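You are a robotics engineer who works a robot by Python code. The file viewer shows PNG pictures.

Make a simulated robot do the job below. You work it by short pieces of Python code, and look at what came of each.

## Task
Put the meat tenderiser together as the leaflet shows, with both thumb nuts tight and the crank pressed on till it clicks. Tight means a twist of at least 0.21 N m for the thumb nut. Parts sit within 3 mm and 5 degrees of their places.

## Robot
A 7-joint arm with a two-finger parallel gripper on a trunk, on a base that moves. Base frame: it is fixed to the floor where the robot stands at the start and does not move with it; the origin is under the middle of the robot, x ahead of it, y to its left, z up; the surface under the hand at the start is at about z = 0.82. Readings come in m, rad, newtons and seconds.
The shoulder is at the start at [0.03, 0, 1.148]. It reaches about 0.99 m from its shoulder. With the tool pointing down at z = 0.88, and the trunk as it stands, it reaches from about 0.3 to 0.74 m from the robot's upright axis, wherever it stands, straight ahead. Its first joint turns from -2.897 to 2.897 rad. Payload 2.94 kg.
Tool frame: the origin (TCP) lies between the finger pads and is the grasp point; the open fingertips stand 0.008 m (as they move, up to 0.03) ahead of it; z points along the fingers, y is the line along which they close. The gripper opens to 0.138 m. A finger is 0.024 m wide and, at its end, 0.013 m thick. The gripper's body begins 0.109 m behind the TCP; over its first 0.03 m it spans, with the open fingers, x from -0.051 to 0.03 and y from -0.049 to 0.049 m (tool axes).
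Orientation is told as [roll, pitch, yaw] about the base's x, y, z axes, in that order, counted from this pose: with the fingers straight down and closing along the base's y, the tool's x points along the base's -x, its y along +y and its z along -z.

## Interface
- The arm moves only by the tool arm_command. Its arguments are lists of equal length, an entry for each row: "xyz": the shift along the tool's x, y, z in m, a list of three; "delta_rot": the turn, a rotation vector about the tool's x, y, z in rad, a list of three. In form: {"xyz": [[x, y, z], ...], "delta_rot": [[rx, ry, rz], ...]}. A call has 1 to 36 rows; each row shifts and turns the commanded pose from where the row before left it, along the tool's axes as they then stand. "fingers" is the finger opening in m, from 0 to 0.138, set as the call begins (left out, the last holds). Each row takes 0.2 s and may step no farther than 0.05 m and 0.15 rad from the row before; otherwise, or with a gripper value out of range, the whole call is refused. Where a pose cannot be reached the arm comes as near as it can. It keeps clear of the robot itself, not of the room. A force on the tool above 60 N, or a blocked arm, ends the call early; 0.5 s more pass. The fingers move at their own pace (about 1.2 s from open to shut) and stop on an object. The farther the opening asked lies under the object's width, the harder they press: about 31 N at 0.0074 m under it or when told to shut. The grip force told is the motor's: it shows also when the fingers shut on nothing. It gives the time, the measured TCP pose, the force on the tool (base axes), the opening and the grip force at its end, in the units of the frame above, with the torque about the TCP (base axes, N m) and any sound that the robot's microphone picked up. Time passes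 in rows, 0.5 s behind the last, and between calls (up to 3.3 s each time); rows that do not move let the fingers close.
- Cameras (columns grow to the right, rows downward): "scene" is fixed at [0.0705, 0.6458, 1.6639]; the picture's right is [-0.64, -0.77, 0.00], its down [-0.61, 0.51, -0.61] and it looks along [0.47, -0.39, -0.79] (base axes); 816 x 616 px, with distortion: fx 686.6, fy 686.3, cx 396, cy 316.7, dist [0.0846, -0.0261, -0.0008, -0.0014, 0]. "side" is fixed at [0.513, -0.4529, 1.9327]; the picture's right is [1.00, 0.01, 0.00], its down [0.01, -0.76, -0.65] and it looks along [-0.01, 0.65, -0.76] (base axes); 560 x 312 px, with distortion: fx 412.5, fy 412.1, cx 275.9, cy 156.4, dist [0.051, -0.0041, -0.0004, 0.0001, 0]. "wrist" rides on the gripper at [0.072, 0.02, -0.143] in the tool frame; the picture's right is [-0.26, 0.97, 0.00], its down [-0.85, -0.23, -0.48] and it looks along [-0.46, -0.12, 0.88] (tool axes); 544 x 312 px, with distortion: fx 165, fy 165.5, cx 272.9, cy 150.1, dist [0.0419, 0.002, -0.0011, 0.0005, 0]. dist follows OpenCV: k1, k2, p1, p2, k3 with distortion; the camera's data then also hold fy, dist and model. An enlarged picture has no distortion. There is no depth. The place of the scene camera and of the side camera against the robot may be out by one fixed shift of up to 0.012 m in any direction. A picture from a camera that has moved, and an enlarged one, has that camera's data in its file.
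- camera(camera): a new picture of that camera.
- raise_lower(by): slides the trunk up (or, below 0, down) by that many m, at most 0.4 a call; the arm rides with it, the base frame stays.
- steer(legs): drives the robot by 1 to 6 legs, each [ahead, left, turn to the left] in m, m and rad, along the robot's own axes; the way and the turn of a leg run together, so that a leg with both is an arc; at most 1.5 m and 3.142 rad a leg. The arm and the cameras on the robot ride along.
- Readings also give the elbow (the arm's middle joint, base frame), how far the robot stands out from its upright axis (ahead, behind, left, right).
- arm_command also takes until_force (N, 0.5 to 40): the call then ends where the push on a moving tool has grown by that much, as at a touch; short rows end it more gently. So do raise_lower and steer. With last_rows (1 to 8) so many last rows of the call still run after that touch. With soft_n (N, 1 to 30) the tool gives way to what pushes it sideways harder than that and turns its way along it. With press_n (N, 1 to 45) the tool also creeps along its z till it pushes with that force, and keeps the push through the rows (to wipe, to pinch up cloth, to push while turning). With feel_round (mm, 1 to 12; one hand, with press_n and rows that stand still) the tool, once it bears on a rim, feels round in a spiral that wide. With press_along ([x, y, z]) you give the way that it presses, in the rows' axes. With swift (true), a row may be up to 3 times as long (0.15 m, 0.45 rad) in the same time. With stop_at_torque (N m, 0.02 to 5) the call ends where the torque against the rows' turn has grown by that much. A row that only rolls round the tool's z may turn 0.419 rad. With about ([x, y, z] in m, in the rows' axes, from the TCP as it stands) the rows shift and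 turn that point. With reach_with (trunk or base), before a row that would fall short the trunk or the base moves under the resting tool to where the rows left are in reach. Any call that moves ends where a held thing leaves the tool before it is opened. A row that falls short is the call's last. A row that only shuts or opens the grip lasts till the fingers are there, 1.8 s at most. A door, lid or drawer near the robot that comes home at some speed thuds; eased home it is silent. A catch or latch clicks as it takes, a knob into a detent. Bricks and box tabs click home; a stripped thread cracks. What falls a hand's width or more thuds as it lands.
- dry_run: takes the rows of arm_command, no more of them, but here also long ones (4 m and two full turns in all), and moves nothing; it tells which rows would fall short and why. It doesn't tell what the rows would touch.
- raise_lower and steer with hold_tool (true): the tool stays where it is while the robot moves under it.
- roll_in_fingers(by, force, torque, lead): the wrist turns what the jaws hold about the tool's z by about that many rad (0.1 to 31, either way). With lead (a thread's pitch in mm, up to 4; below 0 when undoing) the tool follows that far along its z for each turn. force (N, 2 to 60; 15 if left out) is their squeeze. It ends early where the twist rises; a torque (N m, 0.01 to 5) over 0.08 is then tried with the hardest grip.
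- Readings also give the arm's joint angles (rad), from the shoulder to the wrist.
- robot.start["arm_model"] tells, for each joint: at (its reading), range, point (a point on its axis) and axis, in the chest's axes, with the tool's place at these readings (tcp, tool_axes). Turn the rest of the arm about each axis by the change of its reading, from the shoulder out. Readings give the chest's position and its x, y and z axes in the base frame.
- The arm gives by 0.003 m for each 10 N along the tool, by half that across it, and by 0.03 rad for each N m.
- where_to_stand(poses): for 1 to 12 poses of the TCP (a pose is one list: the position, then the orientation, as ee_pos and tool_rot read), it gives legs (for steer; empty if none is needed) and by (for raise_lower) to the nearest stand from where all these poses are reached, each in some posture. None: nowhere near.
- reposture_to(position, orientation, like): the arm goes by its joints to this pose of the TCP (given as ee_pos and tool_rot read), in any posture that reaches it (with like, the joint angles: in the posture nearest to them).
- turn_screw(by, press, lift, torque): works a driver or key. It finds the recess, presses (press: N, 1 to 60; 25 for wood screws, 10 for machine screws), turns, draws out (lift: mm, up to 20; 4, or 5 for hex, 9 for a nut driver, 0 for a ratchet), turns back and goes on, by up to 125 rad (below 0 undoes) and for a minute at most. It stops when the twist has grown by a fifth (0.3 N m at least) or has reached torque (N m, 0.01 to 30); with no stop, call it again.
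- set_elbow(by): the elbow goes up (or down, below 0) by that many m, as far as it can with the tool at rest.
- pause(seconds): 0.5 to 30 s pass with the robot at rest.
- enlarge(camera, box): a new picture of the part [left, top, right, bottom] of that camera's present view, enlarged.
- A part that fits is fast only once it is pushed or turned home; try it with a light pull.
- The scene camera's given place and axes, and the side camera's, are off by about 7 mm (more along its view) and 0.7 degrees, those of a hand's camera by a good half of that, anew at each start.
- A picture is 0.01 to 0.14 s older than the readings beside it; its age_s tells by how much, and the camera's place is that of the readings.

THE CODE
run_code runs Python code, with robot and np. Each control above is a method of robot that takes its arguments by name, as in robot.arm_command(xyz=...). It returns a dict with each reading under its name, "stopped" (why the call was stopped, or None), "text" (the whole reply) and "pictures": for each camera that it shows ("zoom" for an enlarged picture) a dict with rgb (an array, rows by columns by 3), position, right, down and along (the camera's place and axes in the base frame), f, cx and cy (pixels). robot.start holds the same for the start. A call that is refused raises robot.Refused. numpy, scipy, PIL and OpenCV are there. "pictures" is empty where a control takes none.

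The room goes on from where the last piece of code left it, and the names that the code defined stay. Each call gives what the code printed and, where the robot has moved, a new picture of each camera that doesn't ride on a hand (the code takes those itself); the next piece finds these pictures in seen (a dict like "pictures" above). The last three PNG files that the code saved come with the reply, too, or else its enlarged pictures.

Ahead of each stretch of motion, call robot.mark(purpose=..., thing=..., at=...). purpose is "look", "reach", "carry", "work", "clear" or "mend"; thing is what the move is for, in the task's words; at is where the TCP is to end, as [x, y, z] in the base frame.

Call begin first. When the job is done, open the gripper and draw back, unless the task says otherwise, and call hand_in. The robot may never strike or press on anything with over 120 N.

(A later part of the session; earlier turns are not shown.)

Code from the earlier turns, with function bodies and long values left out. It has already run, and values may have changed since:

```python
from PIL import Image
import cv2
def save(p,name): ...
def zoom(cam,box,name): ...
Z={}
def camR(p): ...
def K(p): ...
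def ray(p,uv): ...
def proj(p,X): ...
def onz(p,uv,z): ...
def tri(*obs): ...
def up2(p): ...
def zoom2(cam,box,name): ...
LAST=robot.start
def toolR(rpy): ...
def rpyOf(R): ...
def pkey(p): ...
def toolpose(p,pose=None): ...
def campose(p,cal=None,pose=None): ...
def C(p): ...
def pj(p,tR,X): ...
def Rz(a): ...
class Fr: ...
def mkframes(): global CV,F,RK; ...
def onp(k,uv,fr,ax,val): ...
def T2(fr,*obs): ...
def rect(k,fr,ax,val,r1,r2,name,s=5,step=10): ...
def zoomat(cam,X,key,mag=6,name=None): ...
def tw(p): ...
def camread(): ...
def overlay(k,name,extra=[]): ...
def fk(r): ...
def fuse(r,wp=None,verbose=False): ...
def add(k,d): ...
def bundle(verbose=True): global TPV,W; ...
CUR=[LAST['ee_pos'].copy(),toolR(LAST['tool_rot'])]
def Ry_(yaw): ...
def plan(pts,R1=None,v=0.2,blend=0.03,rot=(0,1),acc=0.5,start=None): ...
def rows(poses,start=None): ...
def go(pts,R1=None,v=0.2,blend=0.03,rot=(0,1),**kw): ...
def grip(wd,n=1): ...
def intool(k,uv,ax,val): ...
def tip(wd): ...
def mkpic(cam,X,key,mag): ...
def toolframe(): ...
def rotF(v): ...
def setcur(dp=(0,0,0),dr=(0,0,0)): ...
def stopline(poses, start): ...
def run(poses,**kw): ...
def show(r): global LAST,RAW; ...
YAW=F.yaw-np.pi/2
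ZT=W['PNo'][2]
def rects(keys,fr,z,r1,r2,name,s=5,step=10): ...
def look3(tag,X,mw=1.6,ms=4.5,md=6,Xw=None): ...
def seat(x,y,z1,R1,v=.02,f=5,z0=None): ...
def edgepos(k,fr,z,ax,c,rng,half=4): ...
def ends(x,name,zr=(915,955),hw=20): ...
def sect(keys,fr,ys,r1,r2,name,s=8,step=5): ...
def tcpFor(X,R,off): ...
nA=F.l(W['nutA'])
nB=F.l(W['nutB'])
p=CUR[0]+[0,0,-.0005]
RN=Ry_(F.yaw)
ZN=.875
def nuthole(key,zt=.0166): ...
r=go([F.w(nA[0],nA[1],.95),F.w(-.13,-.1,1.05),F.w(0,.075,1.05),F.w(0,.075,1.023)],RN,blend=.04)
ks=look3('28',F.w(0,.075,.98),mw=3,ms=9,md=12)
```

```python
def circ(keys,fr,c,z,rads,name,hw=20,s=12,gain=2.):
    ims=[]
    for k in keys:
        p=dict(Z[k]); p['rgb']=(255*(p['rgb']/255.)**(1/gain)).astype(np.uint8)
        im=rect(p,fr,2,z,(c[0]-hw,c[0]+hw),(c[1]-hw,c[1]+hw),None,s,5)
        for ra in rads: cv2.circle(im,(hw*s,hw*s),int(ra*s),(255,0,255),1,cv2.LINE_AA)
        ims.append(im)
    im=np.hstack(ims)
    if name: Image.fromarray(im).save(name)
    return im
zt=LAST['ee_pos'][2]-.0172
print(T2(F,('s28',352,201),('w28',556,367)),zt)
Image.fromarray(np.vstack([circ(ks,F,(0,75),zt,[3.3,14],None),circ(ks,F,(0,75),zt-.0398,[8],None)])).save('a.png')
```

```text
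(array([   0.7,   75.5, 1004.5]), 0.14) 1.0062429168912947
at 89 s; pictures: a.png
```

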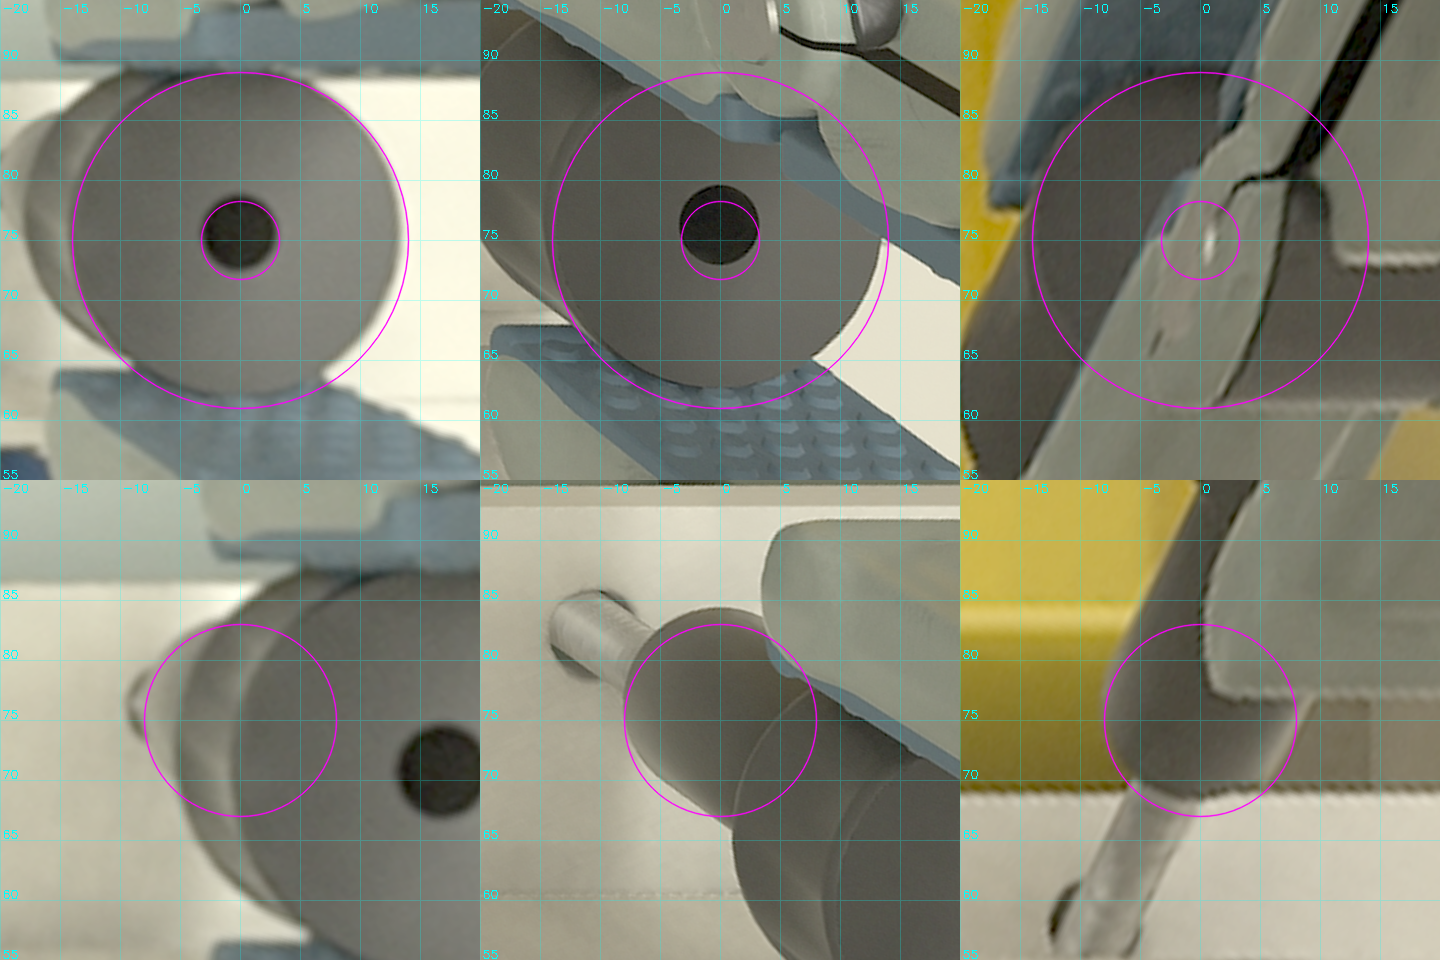

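```python
setcur((.4,1.,.2))
r=seat(0,.075,1.023-.014,RN,v=.012,f=4)
nuthole('wn')
ks=look3('29',F.w(0,.075,.98),mw=3,ms=9,md=12); zt=LAST['ee_pos'][2]-.0172
Image.fromarray(np.vstack([circ(ks,F,(0,75),zt,[3.3,14],None),circ(ks,F,(0,75),zt-.0398,[8],None)])).save('a.png'); print(zt,zt-.0398)
```

```text
t 90.5 F [   0.7   74.4 1009.6] rot [-0.03 -0.14 25.  ] f(F) [2.7 0.9 1.9] tq [ 0.01 -0.    0.01] w 0.0279 27.4 stop None
   meas-cmd [ 0.7 -0.6  0.6] [-0.5 -2.5  0.3]
hole in tool [ 1.09  0.09 16.6 ] 3976
0.992381251884818 0.952581251884818
at 91 s; pictures: scene, side, a.png
```

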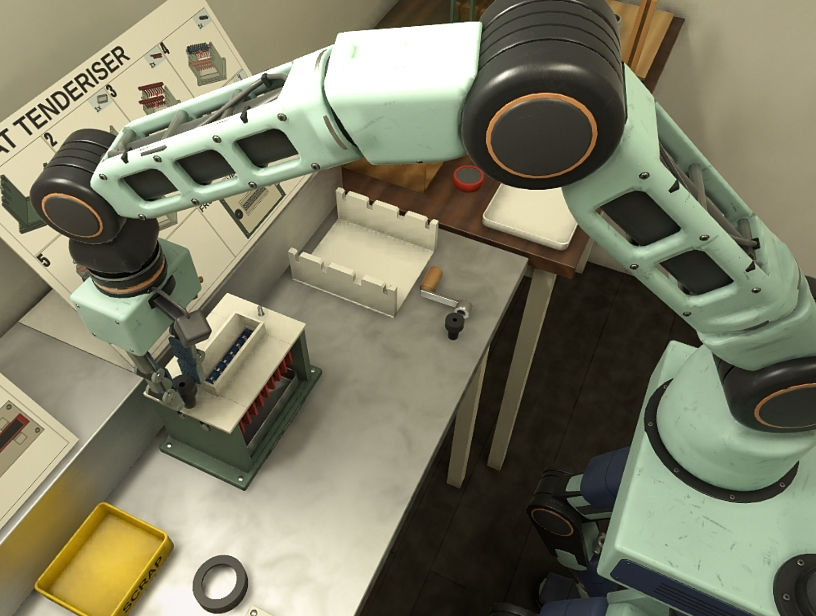

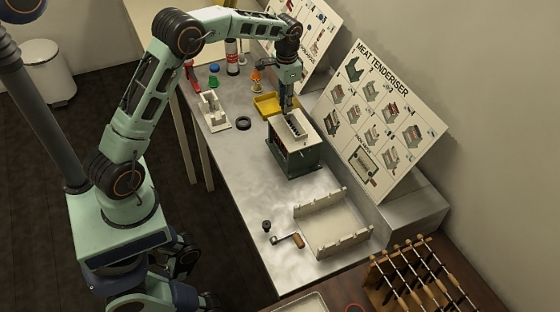

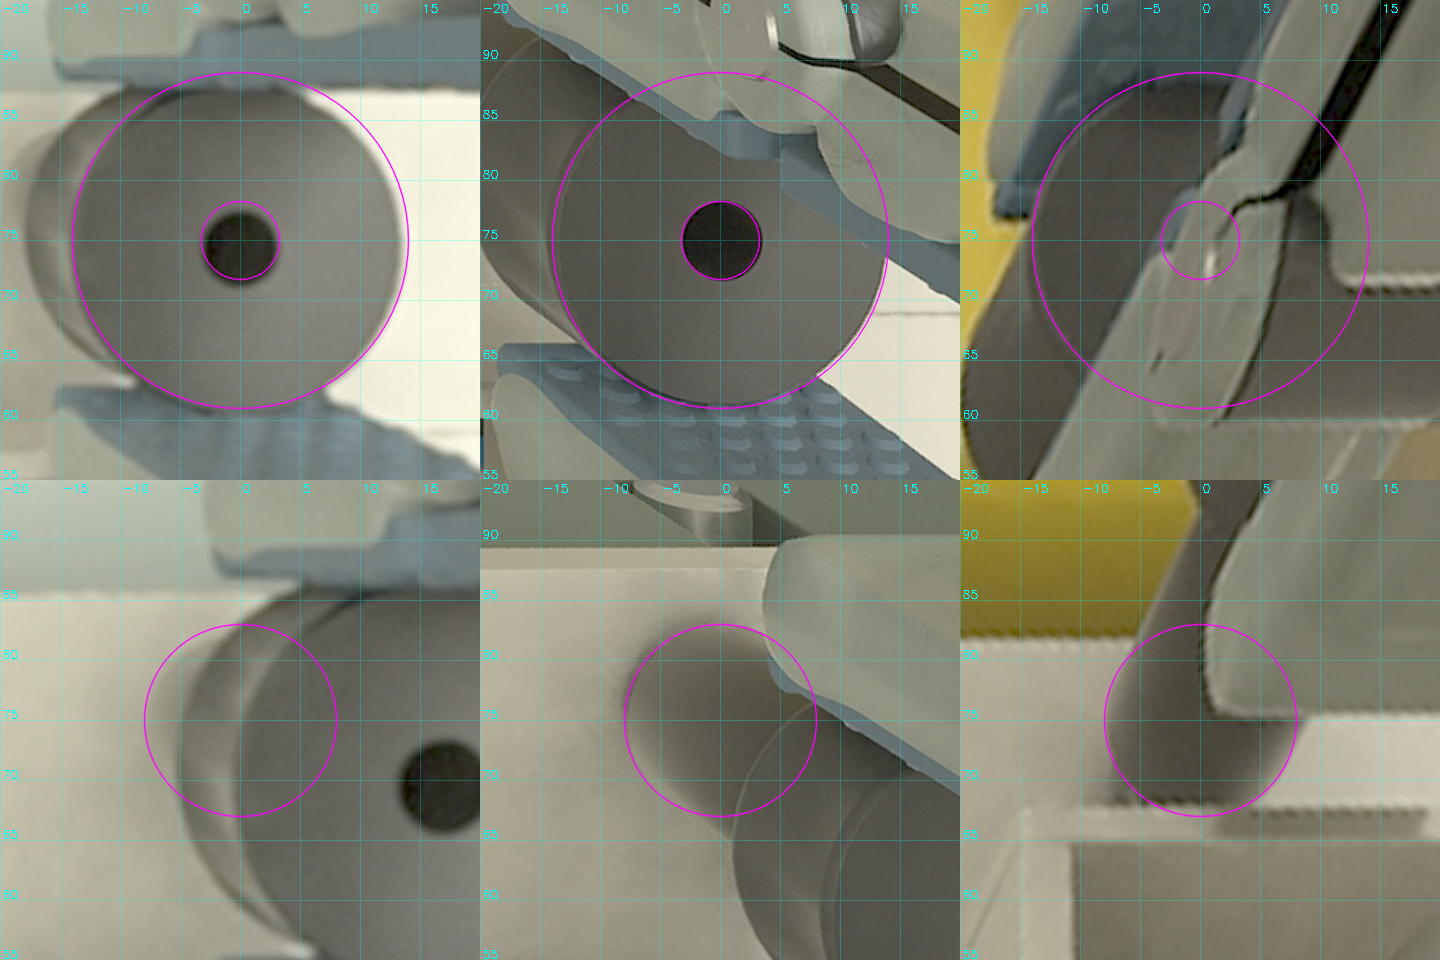

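```python
r=go([F.w(0,.075,1.009-.005)],v=.008,until_force=3)
robot.mark(purpose='work',thing='thumb nut',at=list(F.w(0,.075,1.004)))
r=show(robot.roll_in_fingers(by=31,lead=1.0,torque=0.3)); print(r['text'])
CUR[:]=[LAST['ee_pos'].copy(),toolR(LAST['tool_rot'])]
ks=look3('30',F.w(0,.075,.97),mw=3,ms=9,md=12)
circ(ks,F,(0,75),ZT+.004+.0398,[3.3,14],'a.png'); save(Z['s30'],'b.png')
```

```text
t 91.8 F [   0.9   74.3 1009.8] rot [-0.04 -0.11 24.95] f(F) [0.1 0.7 0.2] tq [ 0.1  -0.07 -0.04] w 0.0279 27.6 stop stopped in row 3: the force on the tool changed by as much as was asked; the commanded pose now lies on the row's line, as far along as the tool got
   meas-cmd [ 0.9 -0.7  0. ] [-0.7 -2.  -0.6]
t 151.0 F [   1.4   73.8 1006.7] rot [-0.05 -0.12 45.6 ] f(F) [-0.5  0.4  0. ] tq [0.04 0.03 0.02] w 0.0424 0.0 stop the twist at the wrist rose to the torque asked for
    {'mean force': [0.09, 0.46, 0.03], 'fingers rolled': 25.272, 'strokes': 11}
t: 151.0
ee_pos: [0.5502, 0.5629, 1.0066]
tool_rot: [-0.002, -0.001, 0.797]
wrist_force: [-0.6, 0.2, 0.0]
mean force: [0.09, 0.46, 0.03]
wrist_torque: [0.02, 0.04, 0.02]
grip_width: 0.0424
finger_force: 0.0
joint angles: [-0.258, 0.681, 0.108, 1.363, -0.077, 1.1, 0.026]
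elbow: [0.3213, 0.3254, 1.4065]
trunk travel left (down, up): [-0.369, 0.085]
robot x, y, heading: [0.1067, 0.1412, 0.445]
stands out: [0.633, 0.283, 0.289, 0.283]
chest position: [0.1055, 0.1448, 1.149]
chest axes: [[0.9028, 0.4301, 0.0], [-0.4301, 0.9028, 0.0], [0.0, 0.0, 1.0]]
fingers rolled: 25.272
strokes: 11
stopped: the twist at the wrist rose to the torque asked for
at 151 s; pictures: scene, side, a.png, b.png
```

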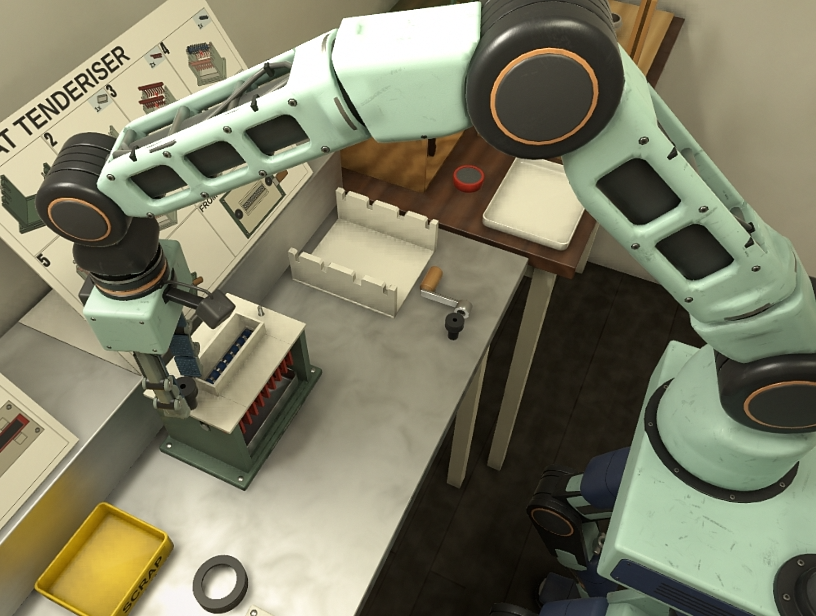

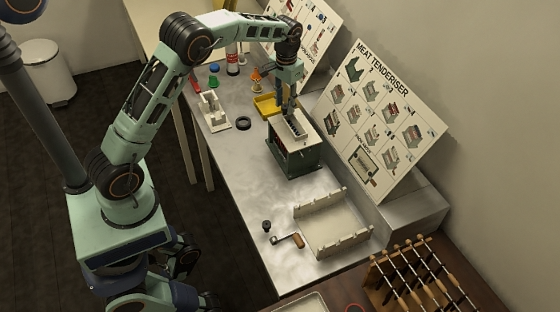

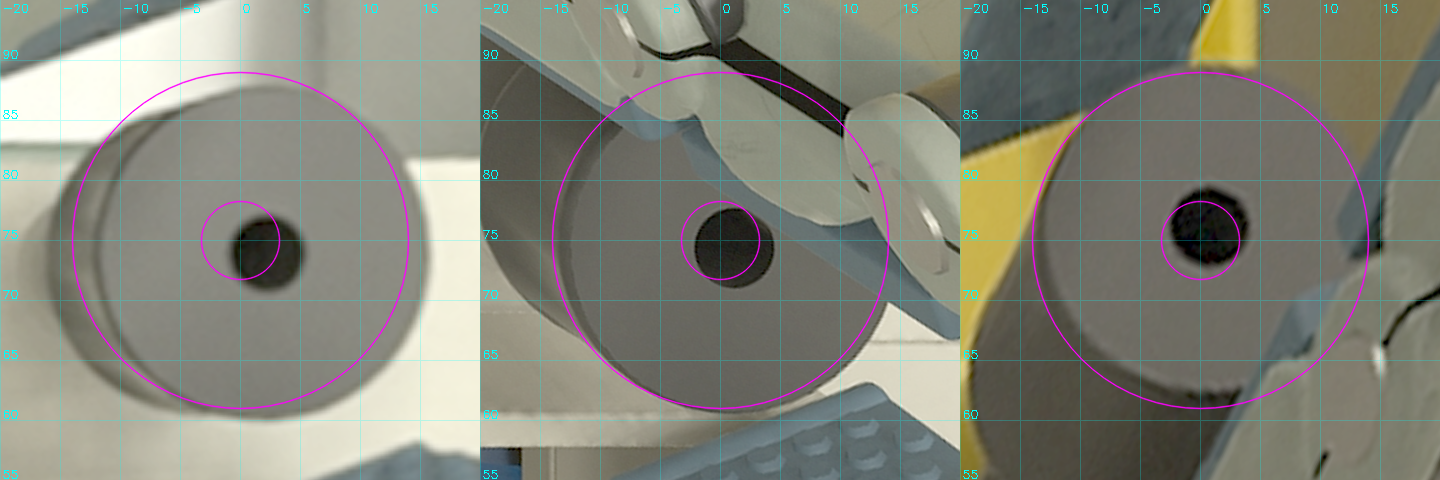

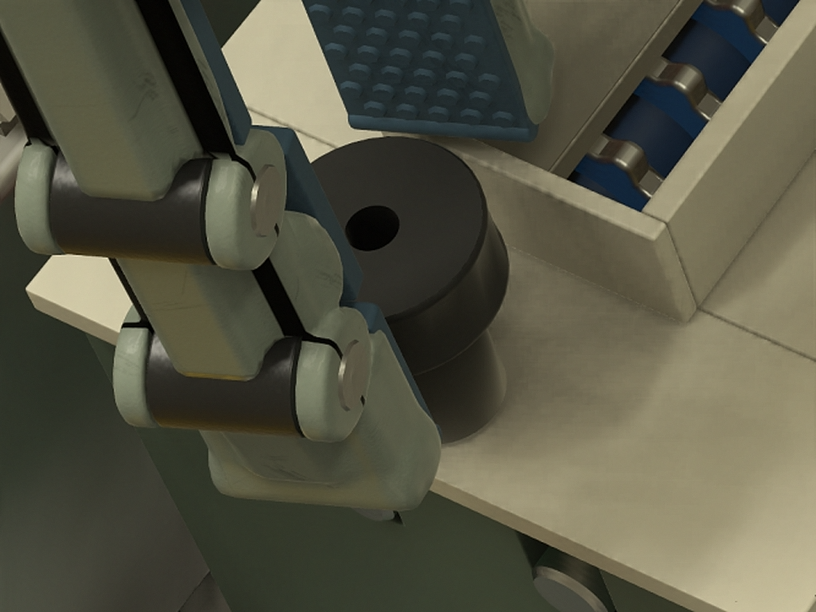

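```python
CUR[:]=[F.w(.0005,.0745,1.0067),Ry_(LAST['tool_rot'][2])]
robot.mark(purpose='reach',thing='second thumb nut',at=list(F.w(nB[0],nB[1],ZN)))
r=go([F.w(0,.075,1.045),F.w(-.12,-.05,1.03),F.w(nB[0],nB[1],.96),F.w(nB[0],nB[1],ZN+.001)],RN,blend=.03,rot=(.15,.7),fingers=.038)
q=nuthole('wn',LAST['ee_pos'][2]-nB[2])
ks=look3('31',F.w(nB[0],nB[1],.86),mw=3,ms=8,md=9)
circ(ks,F,nB[:2]*1000,nB[2],[3.3,14],'a.png',hw=28,s=8)
zoomat('scene',F.w(0,.075,.96),'n31',9,'b.png')
```

```text
t 154.4 F [-207.6 -243.3  874.5] rot [ 0.08 -0.12 24.96] f(F) [-0.8  0.5  0.2] tq [-0.   -0.01  0.04] w 0.0385 0.0 stop None
   meas-cmd [ 1.2 -1.  -1.5] [ 1.4 -2.  -0.5]
hole in tool [ 0.69  0.12 16.08] 3874
at 155 s; pictures: scene, side, a.png, b.png
```

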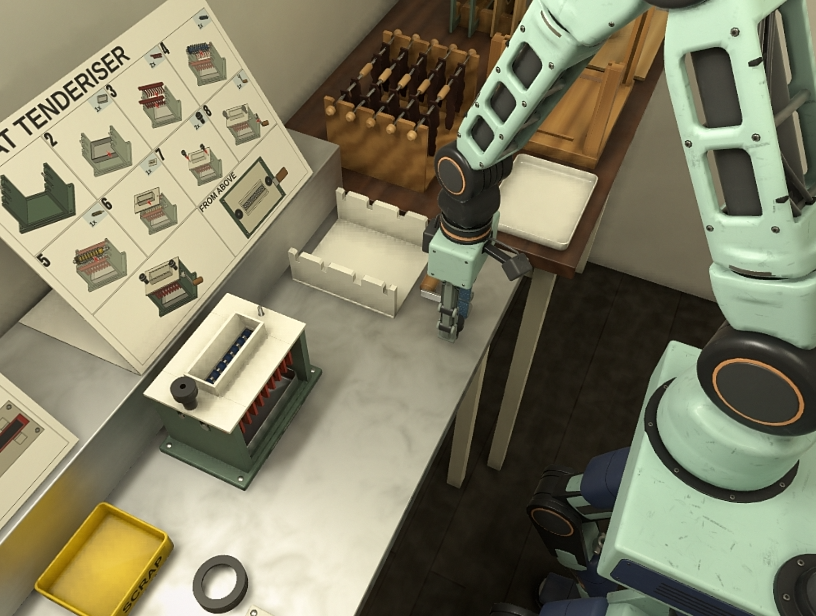

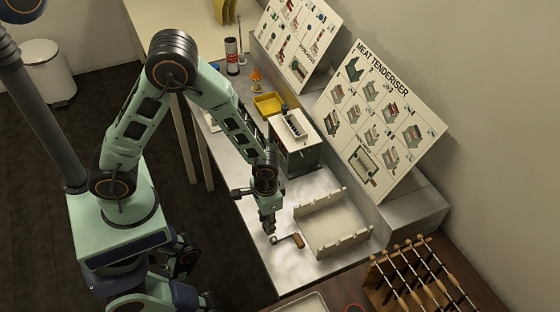

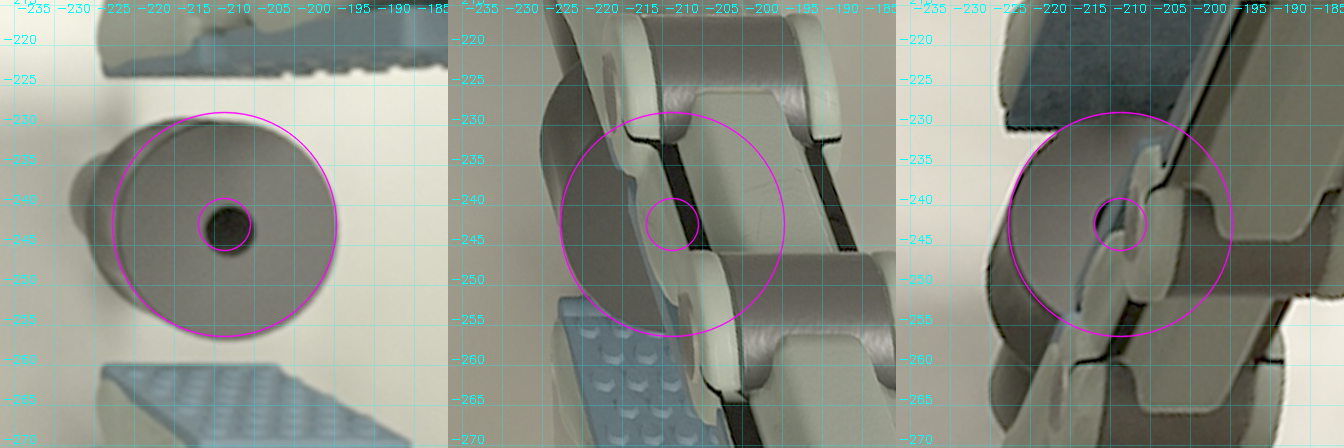

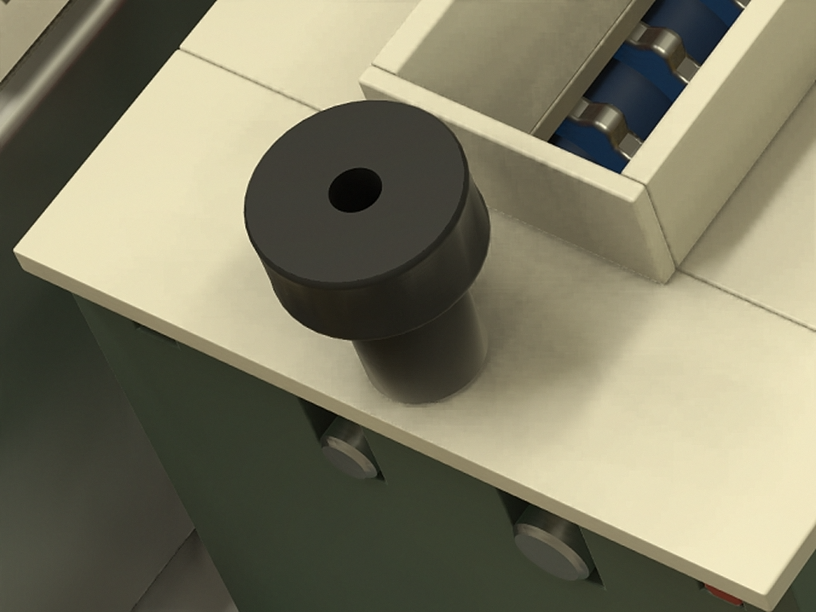

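```python
setcur((.7,-.2,-1.))
r=run([(F.w(nB[0],nB[1],ZN),RN)]*3,fingers=.018)
assert .024<r['grip_width']<.031
gz=LAST['ee_pos'][2]-nB[2]; nuthole('wn',gz)
robot.mark(purpose='carry',thing='second thumb nut',at=list(F.w(0,-.075,1.009)))
r=go([F.w(nB[0],nB[1],.95),F.w(-.12,-.17,1.045),F.w(0,-.075,1.045),F.w(0,-.075,1.023)],RN,blend=.04)
nuthole('wn',gz)
ks=look3('32',F.w(0,-.075,.98),mw=3,ms=9,md=12); zt=LAST['ee_pos'][2]-gz
Image.fromarray(np.vstack([circ(ks,F,(0,-75),zt,[3.3,14],None),circ(ks,F,(0,-75),zt-.0398,[8],None)])).save('a.png'); print(zt,zt-.0398)
```

```text
t 155.8 F [-209.  -242.4  874.6] rot [ 0.03 -0.12 24.98] f(F) [-0.4 -0.6 -0.2] tq [0.02 0.01 0.  ] w 0.0278 26.3 stop None
    {'mean force': [-0.4, -0.31, 0.22]}
   meas-cmd [-0.2 -0.  -0.4] [ 0.6 -2.2 -0.1]
hole in tool [ 0.66  0.38 16.2 ] 4131
t 158.6 F [  -1.4  -74.9 1023.4] rot [ 0.1  -0.11 24.91] f(F) [-0.2  0.4 -0.2] tq [ 0.   -0.02  0.  ] w 0.0278 26.4 stop None
   meas-cmd [-1.4  0.1  0.4] [ 1.8 -2.  -1.2]
hole in tool [ 0.64  0.02 16.2 ] 3926
1.0071780192317545 0.9673780192317545
at 159 s; pictures: scene, side, a.png
```

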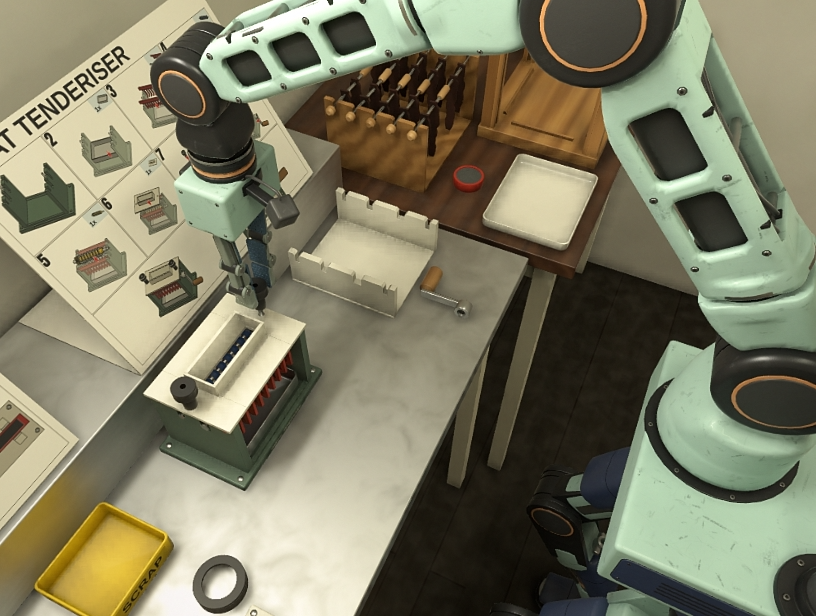

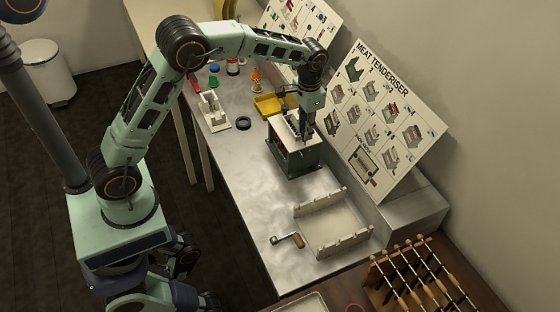

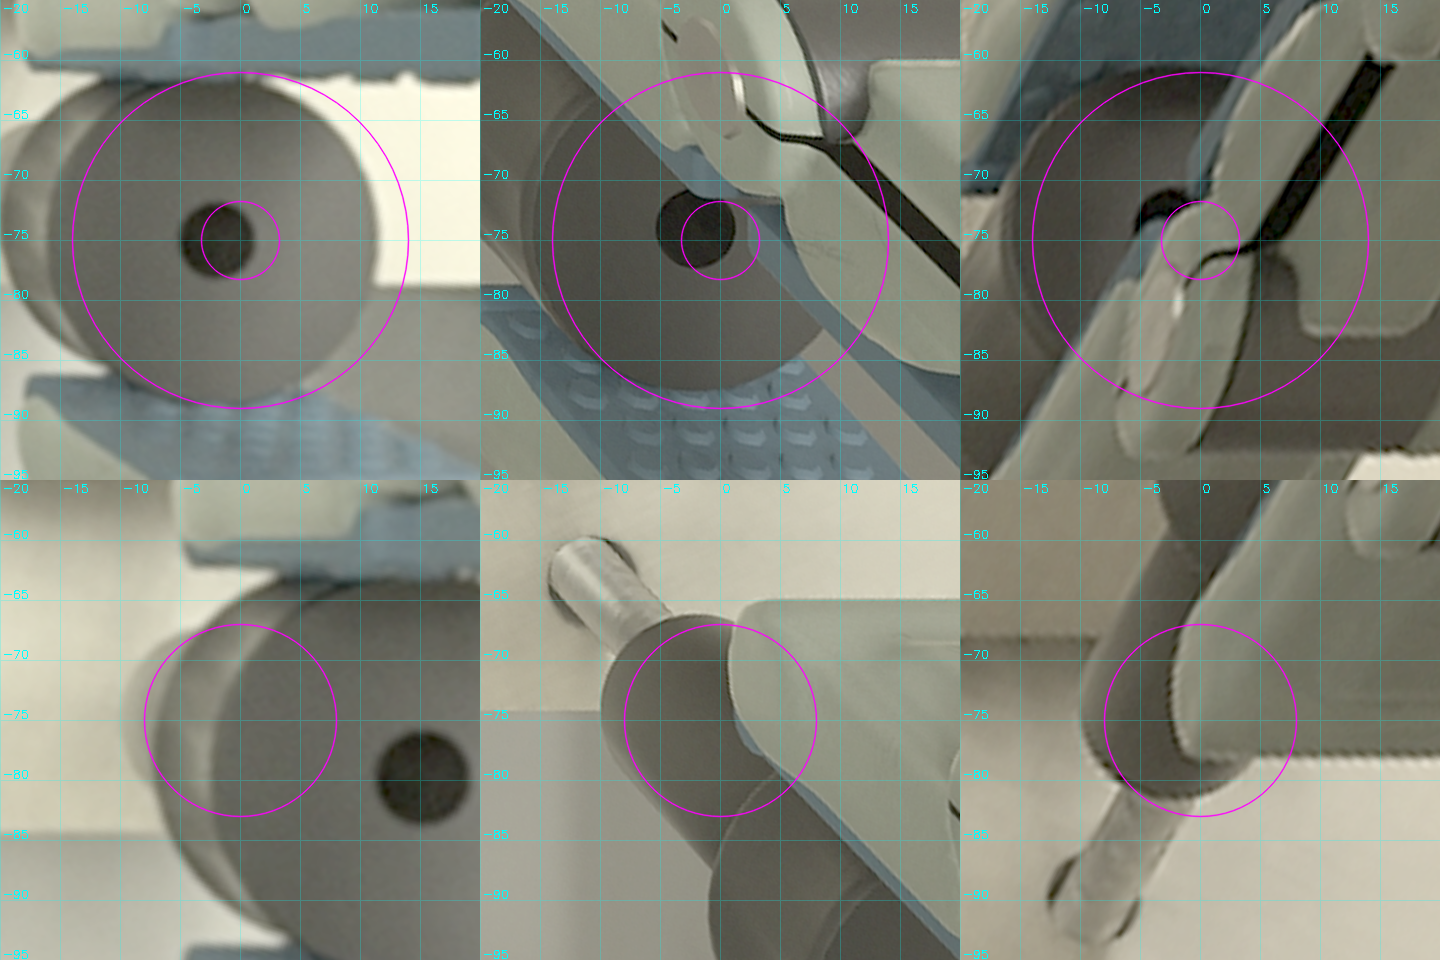

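```python
setcur((-2.,1.,.3),(1,-1,0))
p=F.w(0,-.075,1.0228)
r=run([(p,RN)]+plan([F.w(0,-.075,1.004)],RN,v=.012,start=(p,RN)),until_force=3)
CUR[:]=[F.w(0,-.075,LAST['ee_pos'][2]),RN]
zt=LAST['ee_pos'][2]-gz; print(zt); nuthole('wn',gz)
assert zt<.995
robot.mark(purpose='work',thing='second thumb nut',at=list(F.w(0,-.075,1.004)))
r=show(robot.roll_in_fingers(by=31,lead=1.0,torque=0.3))
CUR[:]=[F.w(0,-.075,LAST['ee_pos'][2]),Ry_(LAST['tool_rot'][2])]
ks=look3('33',F.w(0,-.075,.97),mw=3,ms=9,md=12)
circ(ks,F,(0,-75),.9882,[3.3,14],'a.png'); save(Z['d33'],'b.png'); print(r['joint angles'])
```

```text
t 160.8 F [   0.5  -75.9 1009. ] rot [ 0.06 -0.13 24.95] f(F) [1.8 0.  0.4] tq [-0.   -0.05  0.02] w 0.0278 25.8 stop stopped in row 8: the force on the tool changed by as much as was asked; the commanded pose now lies on the row's line, as far along as the tool got
   meas-cmd [ 1.  -1.1  0.2] [ 1.1 -2.3 -0.7]
0.9928095938580105
hole in tool [ 0.6   0.02 16.2 ] 3936
t 218.5 F [   0.5  -75.3 1004. ] rot [-0.31  0.76  7.77] f(F) [ 0.1 -0.4  0.9] tq [-0.01  0.    0.01] w 0.0425 0.1 stop the twist at the wrist rose to the torque asked for
    {'mean force': [-0.17, -0.31, -0.1], 'fingers rolled': 25.395, 'strokes': 11}
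[-0.094, 0.613, -0.04, 1.489, 0.026, 1.056, 0.356]
at 219 s; pictures: scene, side, a.png, b.png
```

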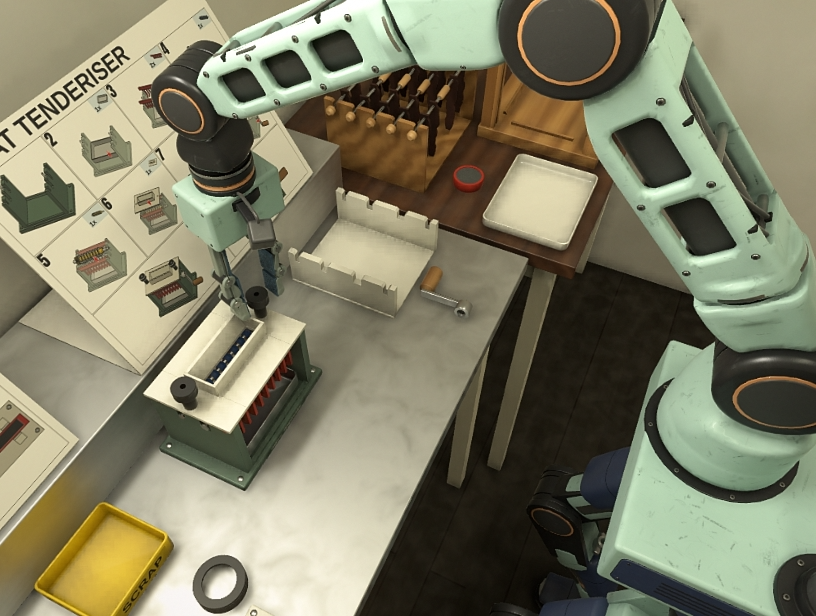

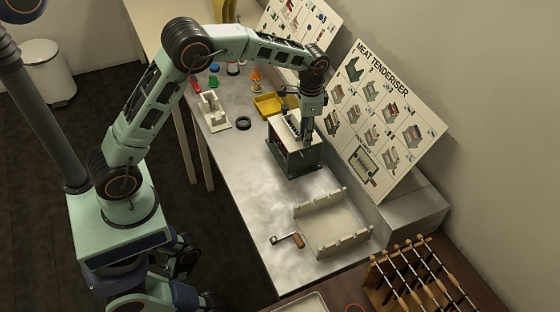

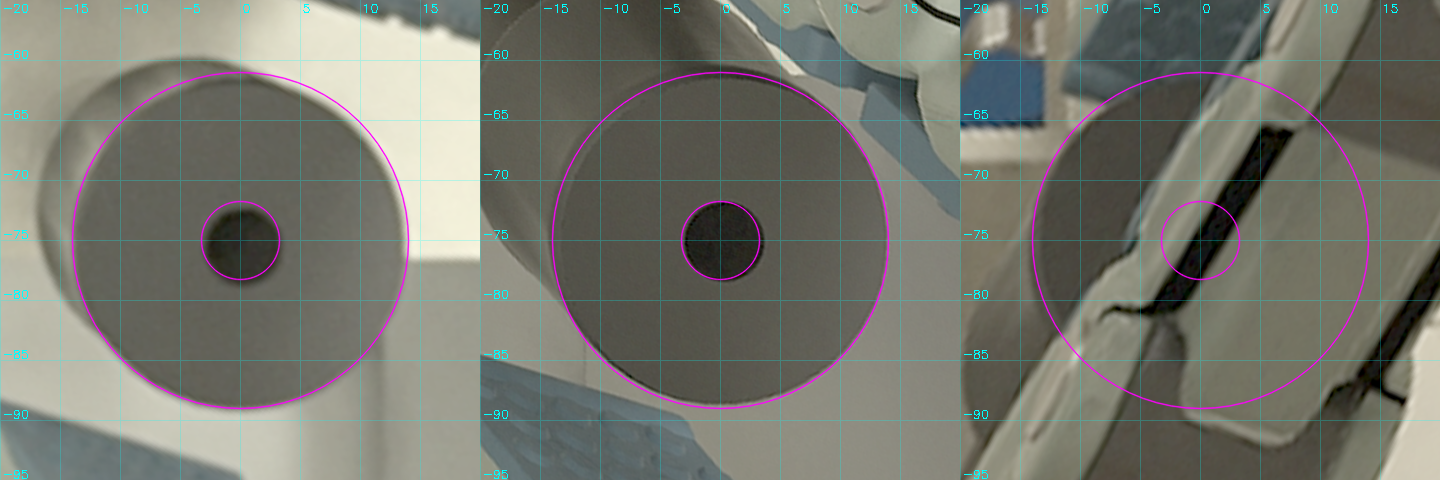

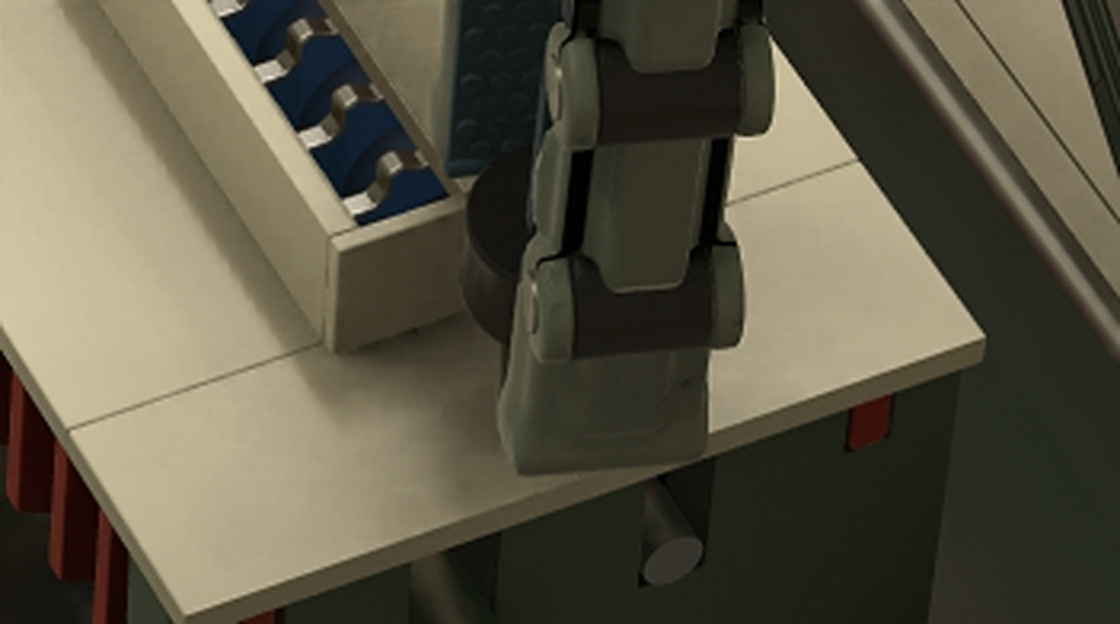

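```python
X=F.w(-.18,-.30,.83)
zoomat('scene',X,'ck',9,'a.png'); zoomat('side',X,'dck',9,'b.png'); zoomat('side',F.w(-.017,-.09,.918),'dsh',14,'c.png')
```

```text
at 219 s; pictures: a.png, b.png, c.png
```

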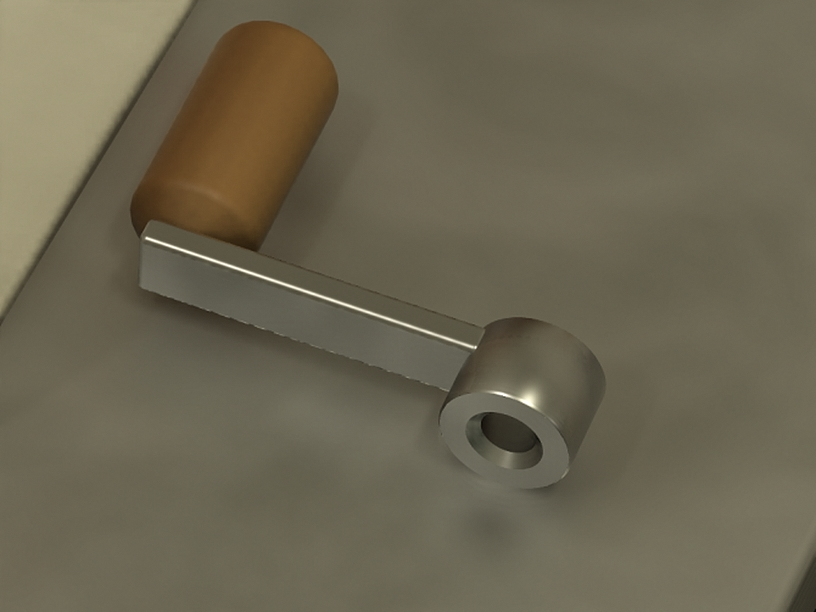

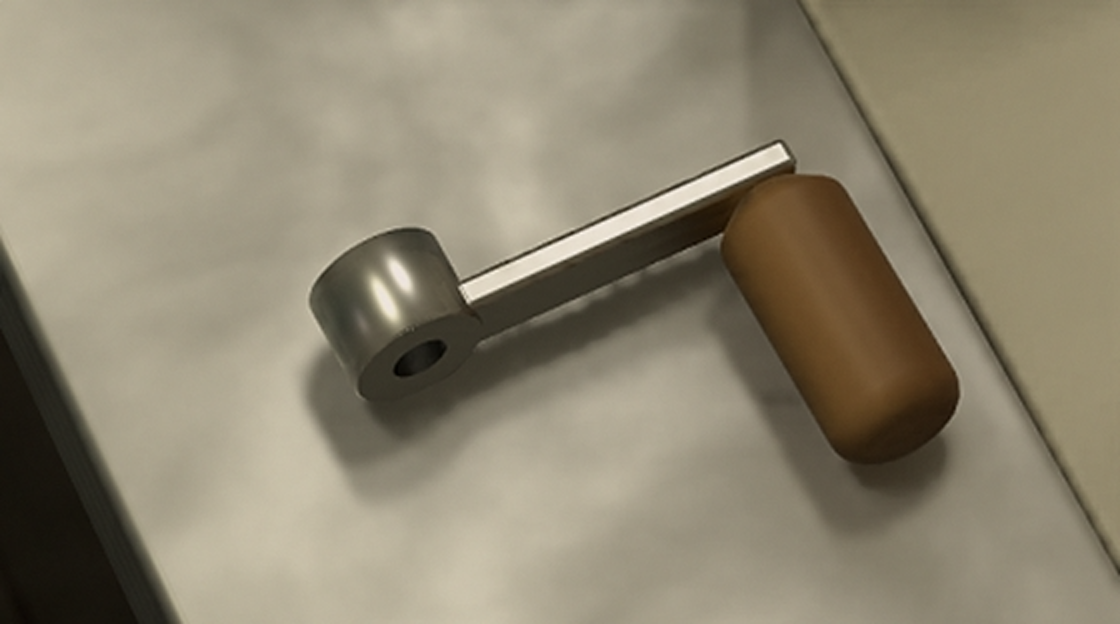

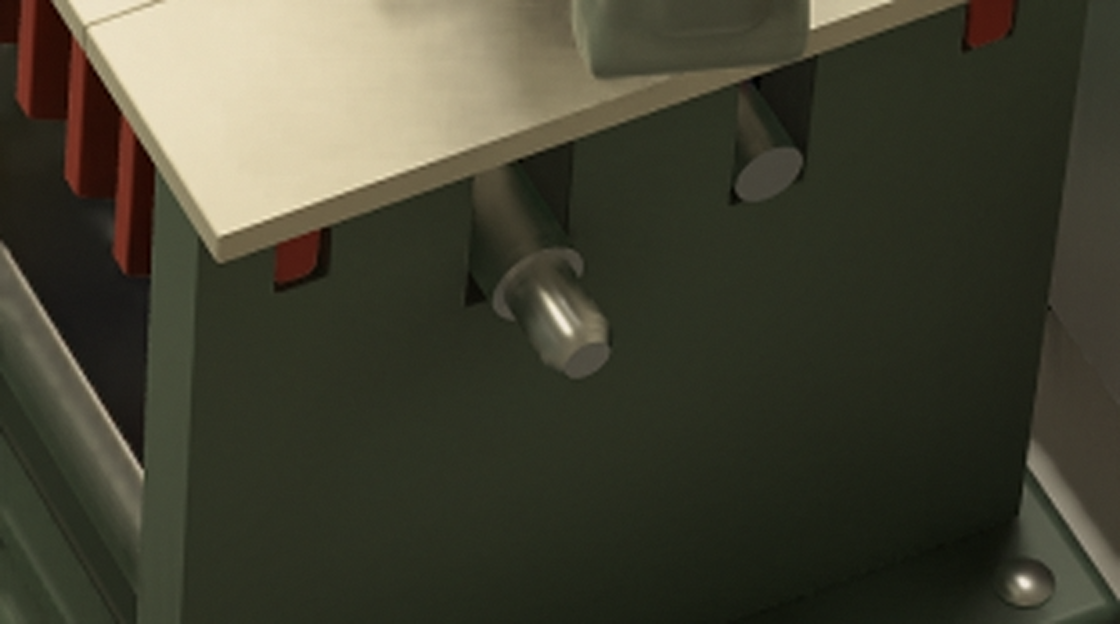

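```python
print('shaft tip',onp('dsh',(589,359),F,2,.918),'shoulder',onp('dsh',(538,284),F,2,.918))
print('arm end',T2(F,('ck',147,229),('dck',787,150),('w6c',712,274)),'arm root',T2(F,('ck',480,337),('dck',464,295),('w6c',434,362)))
zc=.8293
h1=onp('ck',(504.5,440.5),F,2,zc); h2=onp('dck',(420,359),F,2,zc); print(h1,h2)
a=T2(F,('ck',147,229),('dck',787,150),('w6c',712,274))[0]-T2(F,('ck',480,337),('dck',464,295),('w6c',434,362))[0]; ang=np.arctan2(a[1],a[0]); print(np.degrees(ang))
CK=Fr(F.w(h1),F.yaw+ang)
rects(['ck','dck','w6c'],CK,zc,(-18,85),(-70,12),'a.png',5,5)
Image.fromarray(np.hstack([rect('ck',CK,1,0,(-20,20),(812,850),None,14,5),rect('dck',CK,1,CK.l(F.w(h2))[1],(-20,20),(812,850),None,14,5)])).save('b.png')
```

```text
shaft tip [-0.0161 -0.0988  0.918 ] shoulder [-0.0164 -0.0858  0.918 ]
arm end (array([-134.4, -290.7,  836.7]), 0.19) arm root (array([-195.3, -293. ,  837. ]), 0.33)
[-0.2058 -0.2804  0.8293] [-0.2053 -0.2972  0.8293]
2.1628520891450713
at 219 s; pictures: a.png, b.png
```

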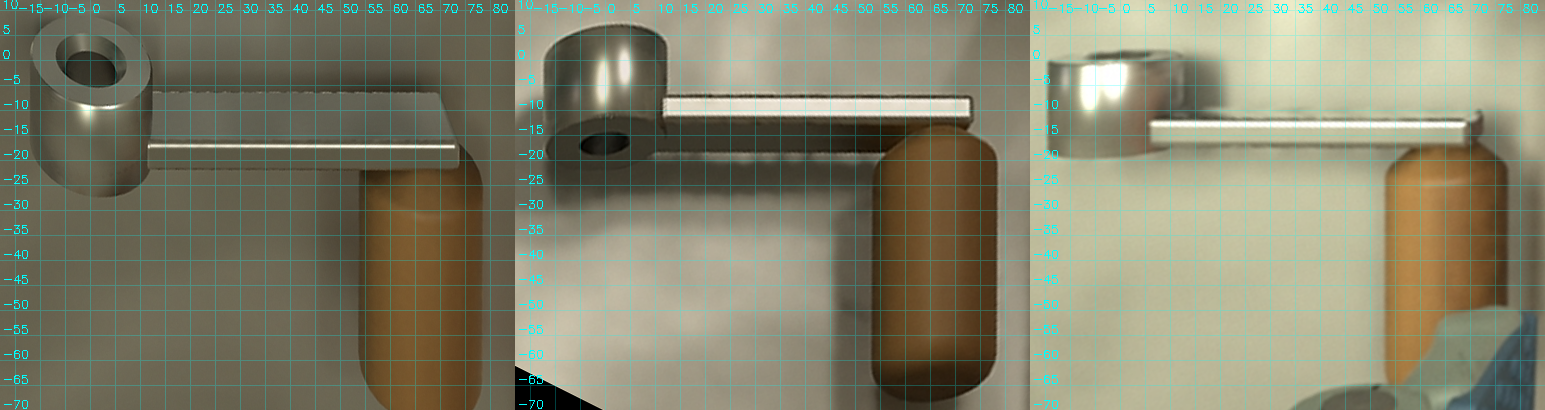

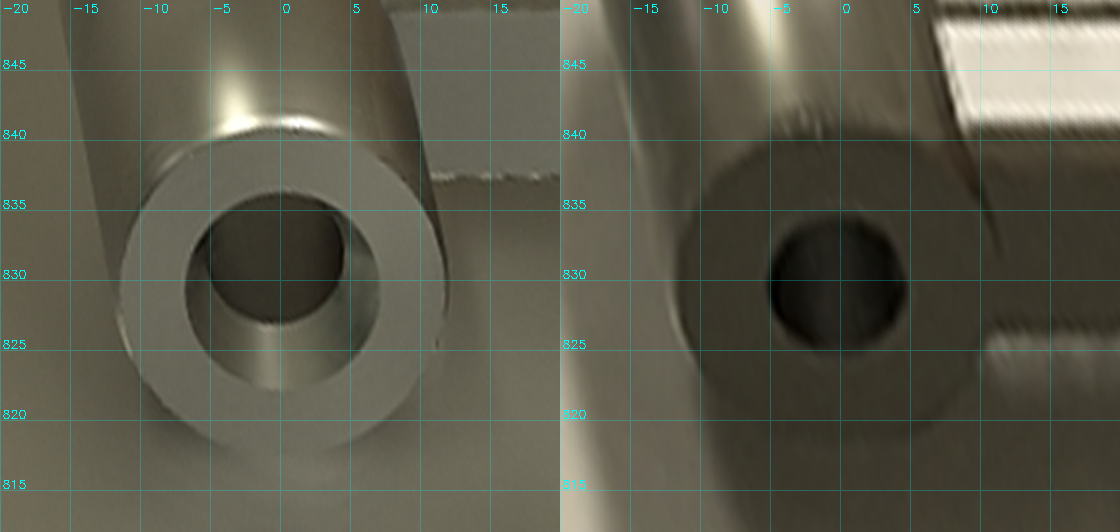

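```python
zc=.8304; h1=onp('ck',(504.5,440.5),F,2,zc); h2=onp('dck',(420,359),F,2,zc); print(h1,h2)
CK=Fr(F.w(h1),F.yaw+ang); RC=Ry_(CK.yaw-np.pi/2)
GP=CK.w(.0652,-.041,zc-.0045+.0294); print(F.l(GP))
robot.mark(purpose='reach',thing='crank',at=list(GP))
r=go([F.w(0,-.075,1.042),F.w(-.08,-.2,1.02),GP+[0,0,.10],GP+[0,0,.002]],RC,blend=.03,rot=(.12,.72),fingers=.034)
ks=look3('34',GP+[0,0,-.02],mw=2.2,ms=8,md=9); y=CK.l(LAST['ee_pos'])[1]; print(CK.l(LAST['ee_pos']))
sect(ks[1:],CK,[y+.012,y-.012],(25,105),(810,880),'a.png'); rects(ks[:1],CK,zc,(-18,110),(-70,12),'b.png',7,5)
zoomat('side',F.w(0,-.085,.945),'d34n',10,'c.png')
```

```text
[-0.206  -0.2795  0.8304] [-0.2055 -0.2977  0.8304]
[-0.1393 -0.318   0.8553]
t 222.4 F [-141.9 -317.1  860.2] rot [ -0.8    0.07 -62.99] f(F) [-0.4  0.6 -0.7] tq [-0.   -0.03  0.06] w 0.0342 0.0 stop None
   meas-cmd [-2.6  0.9  2.9] [ 0.7 14.  -2.4]
[ 0.0626 -0.04    0.8602]
at 223 s; pictures: scene, side, a.png, b.png, c.png
```

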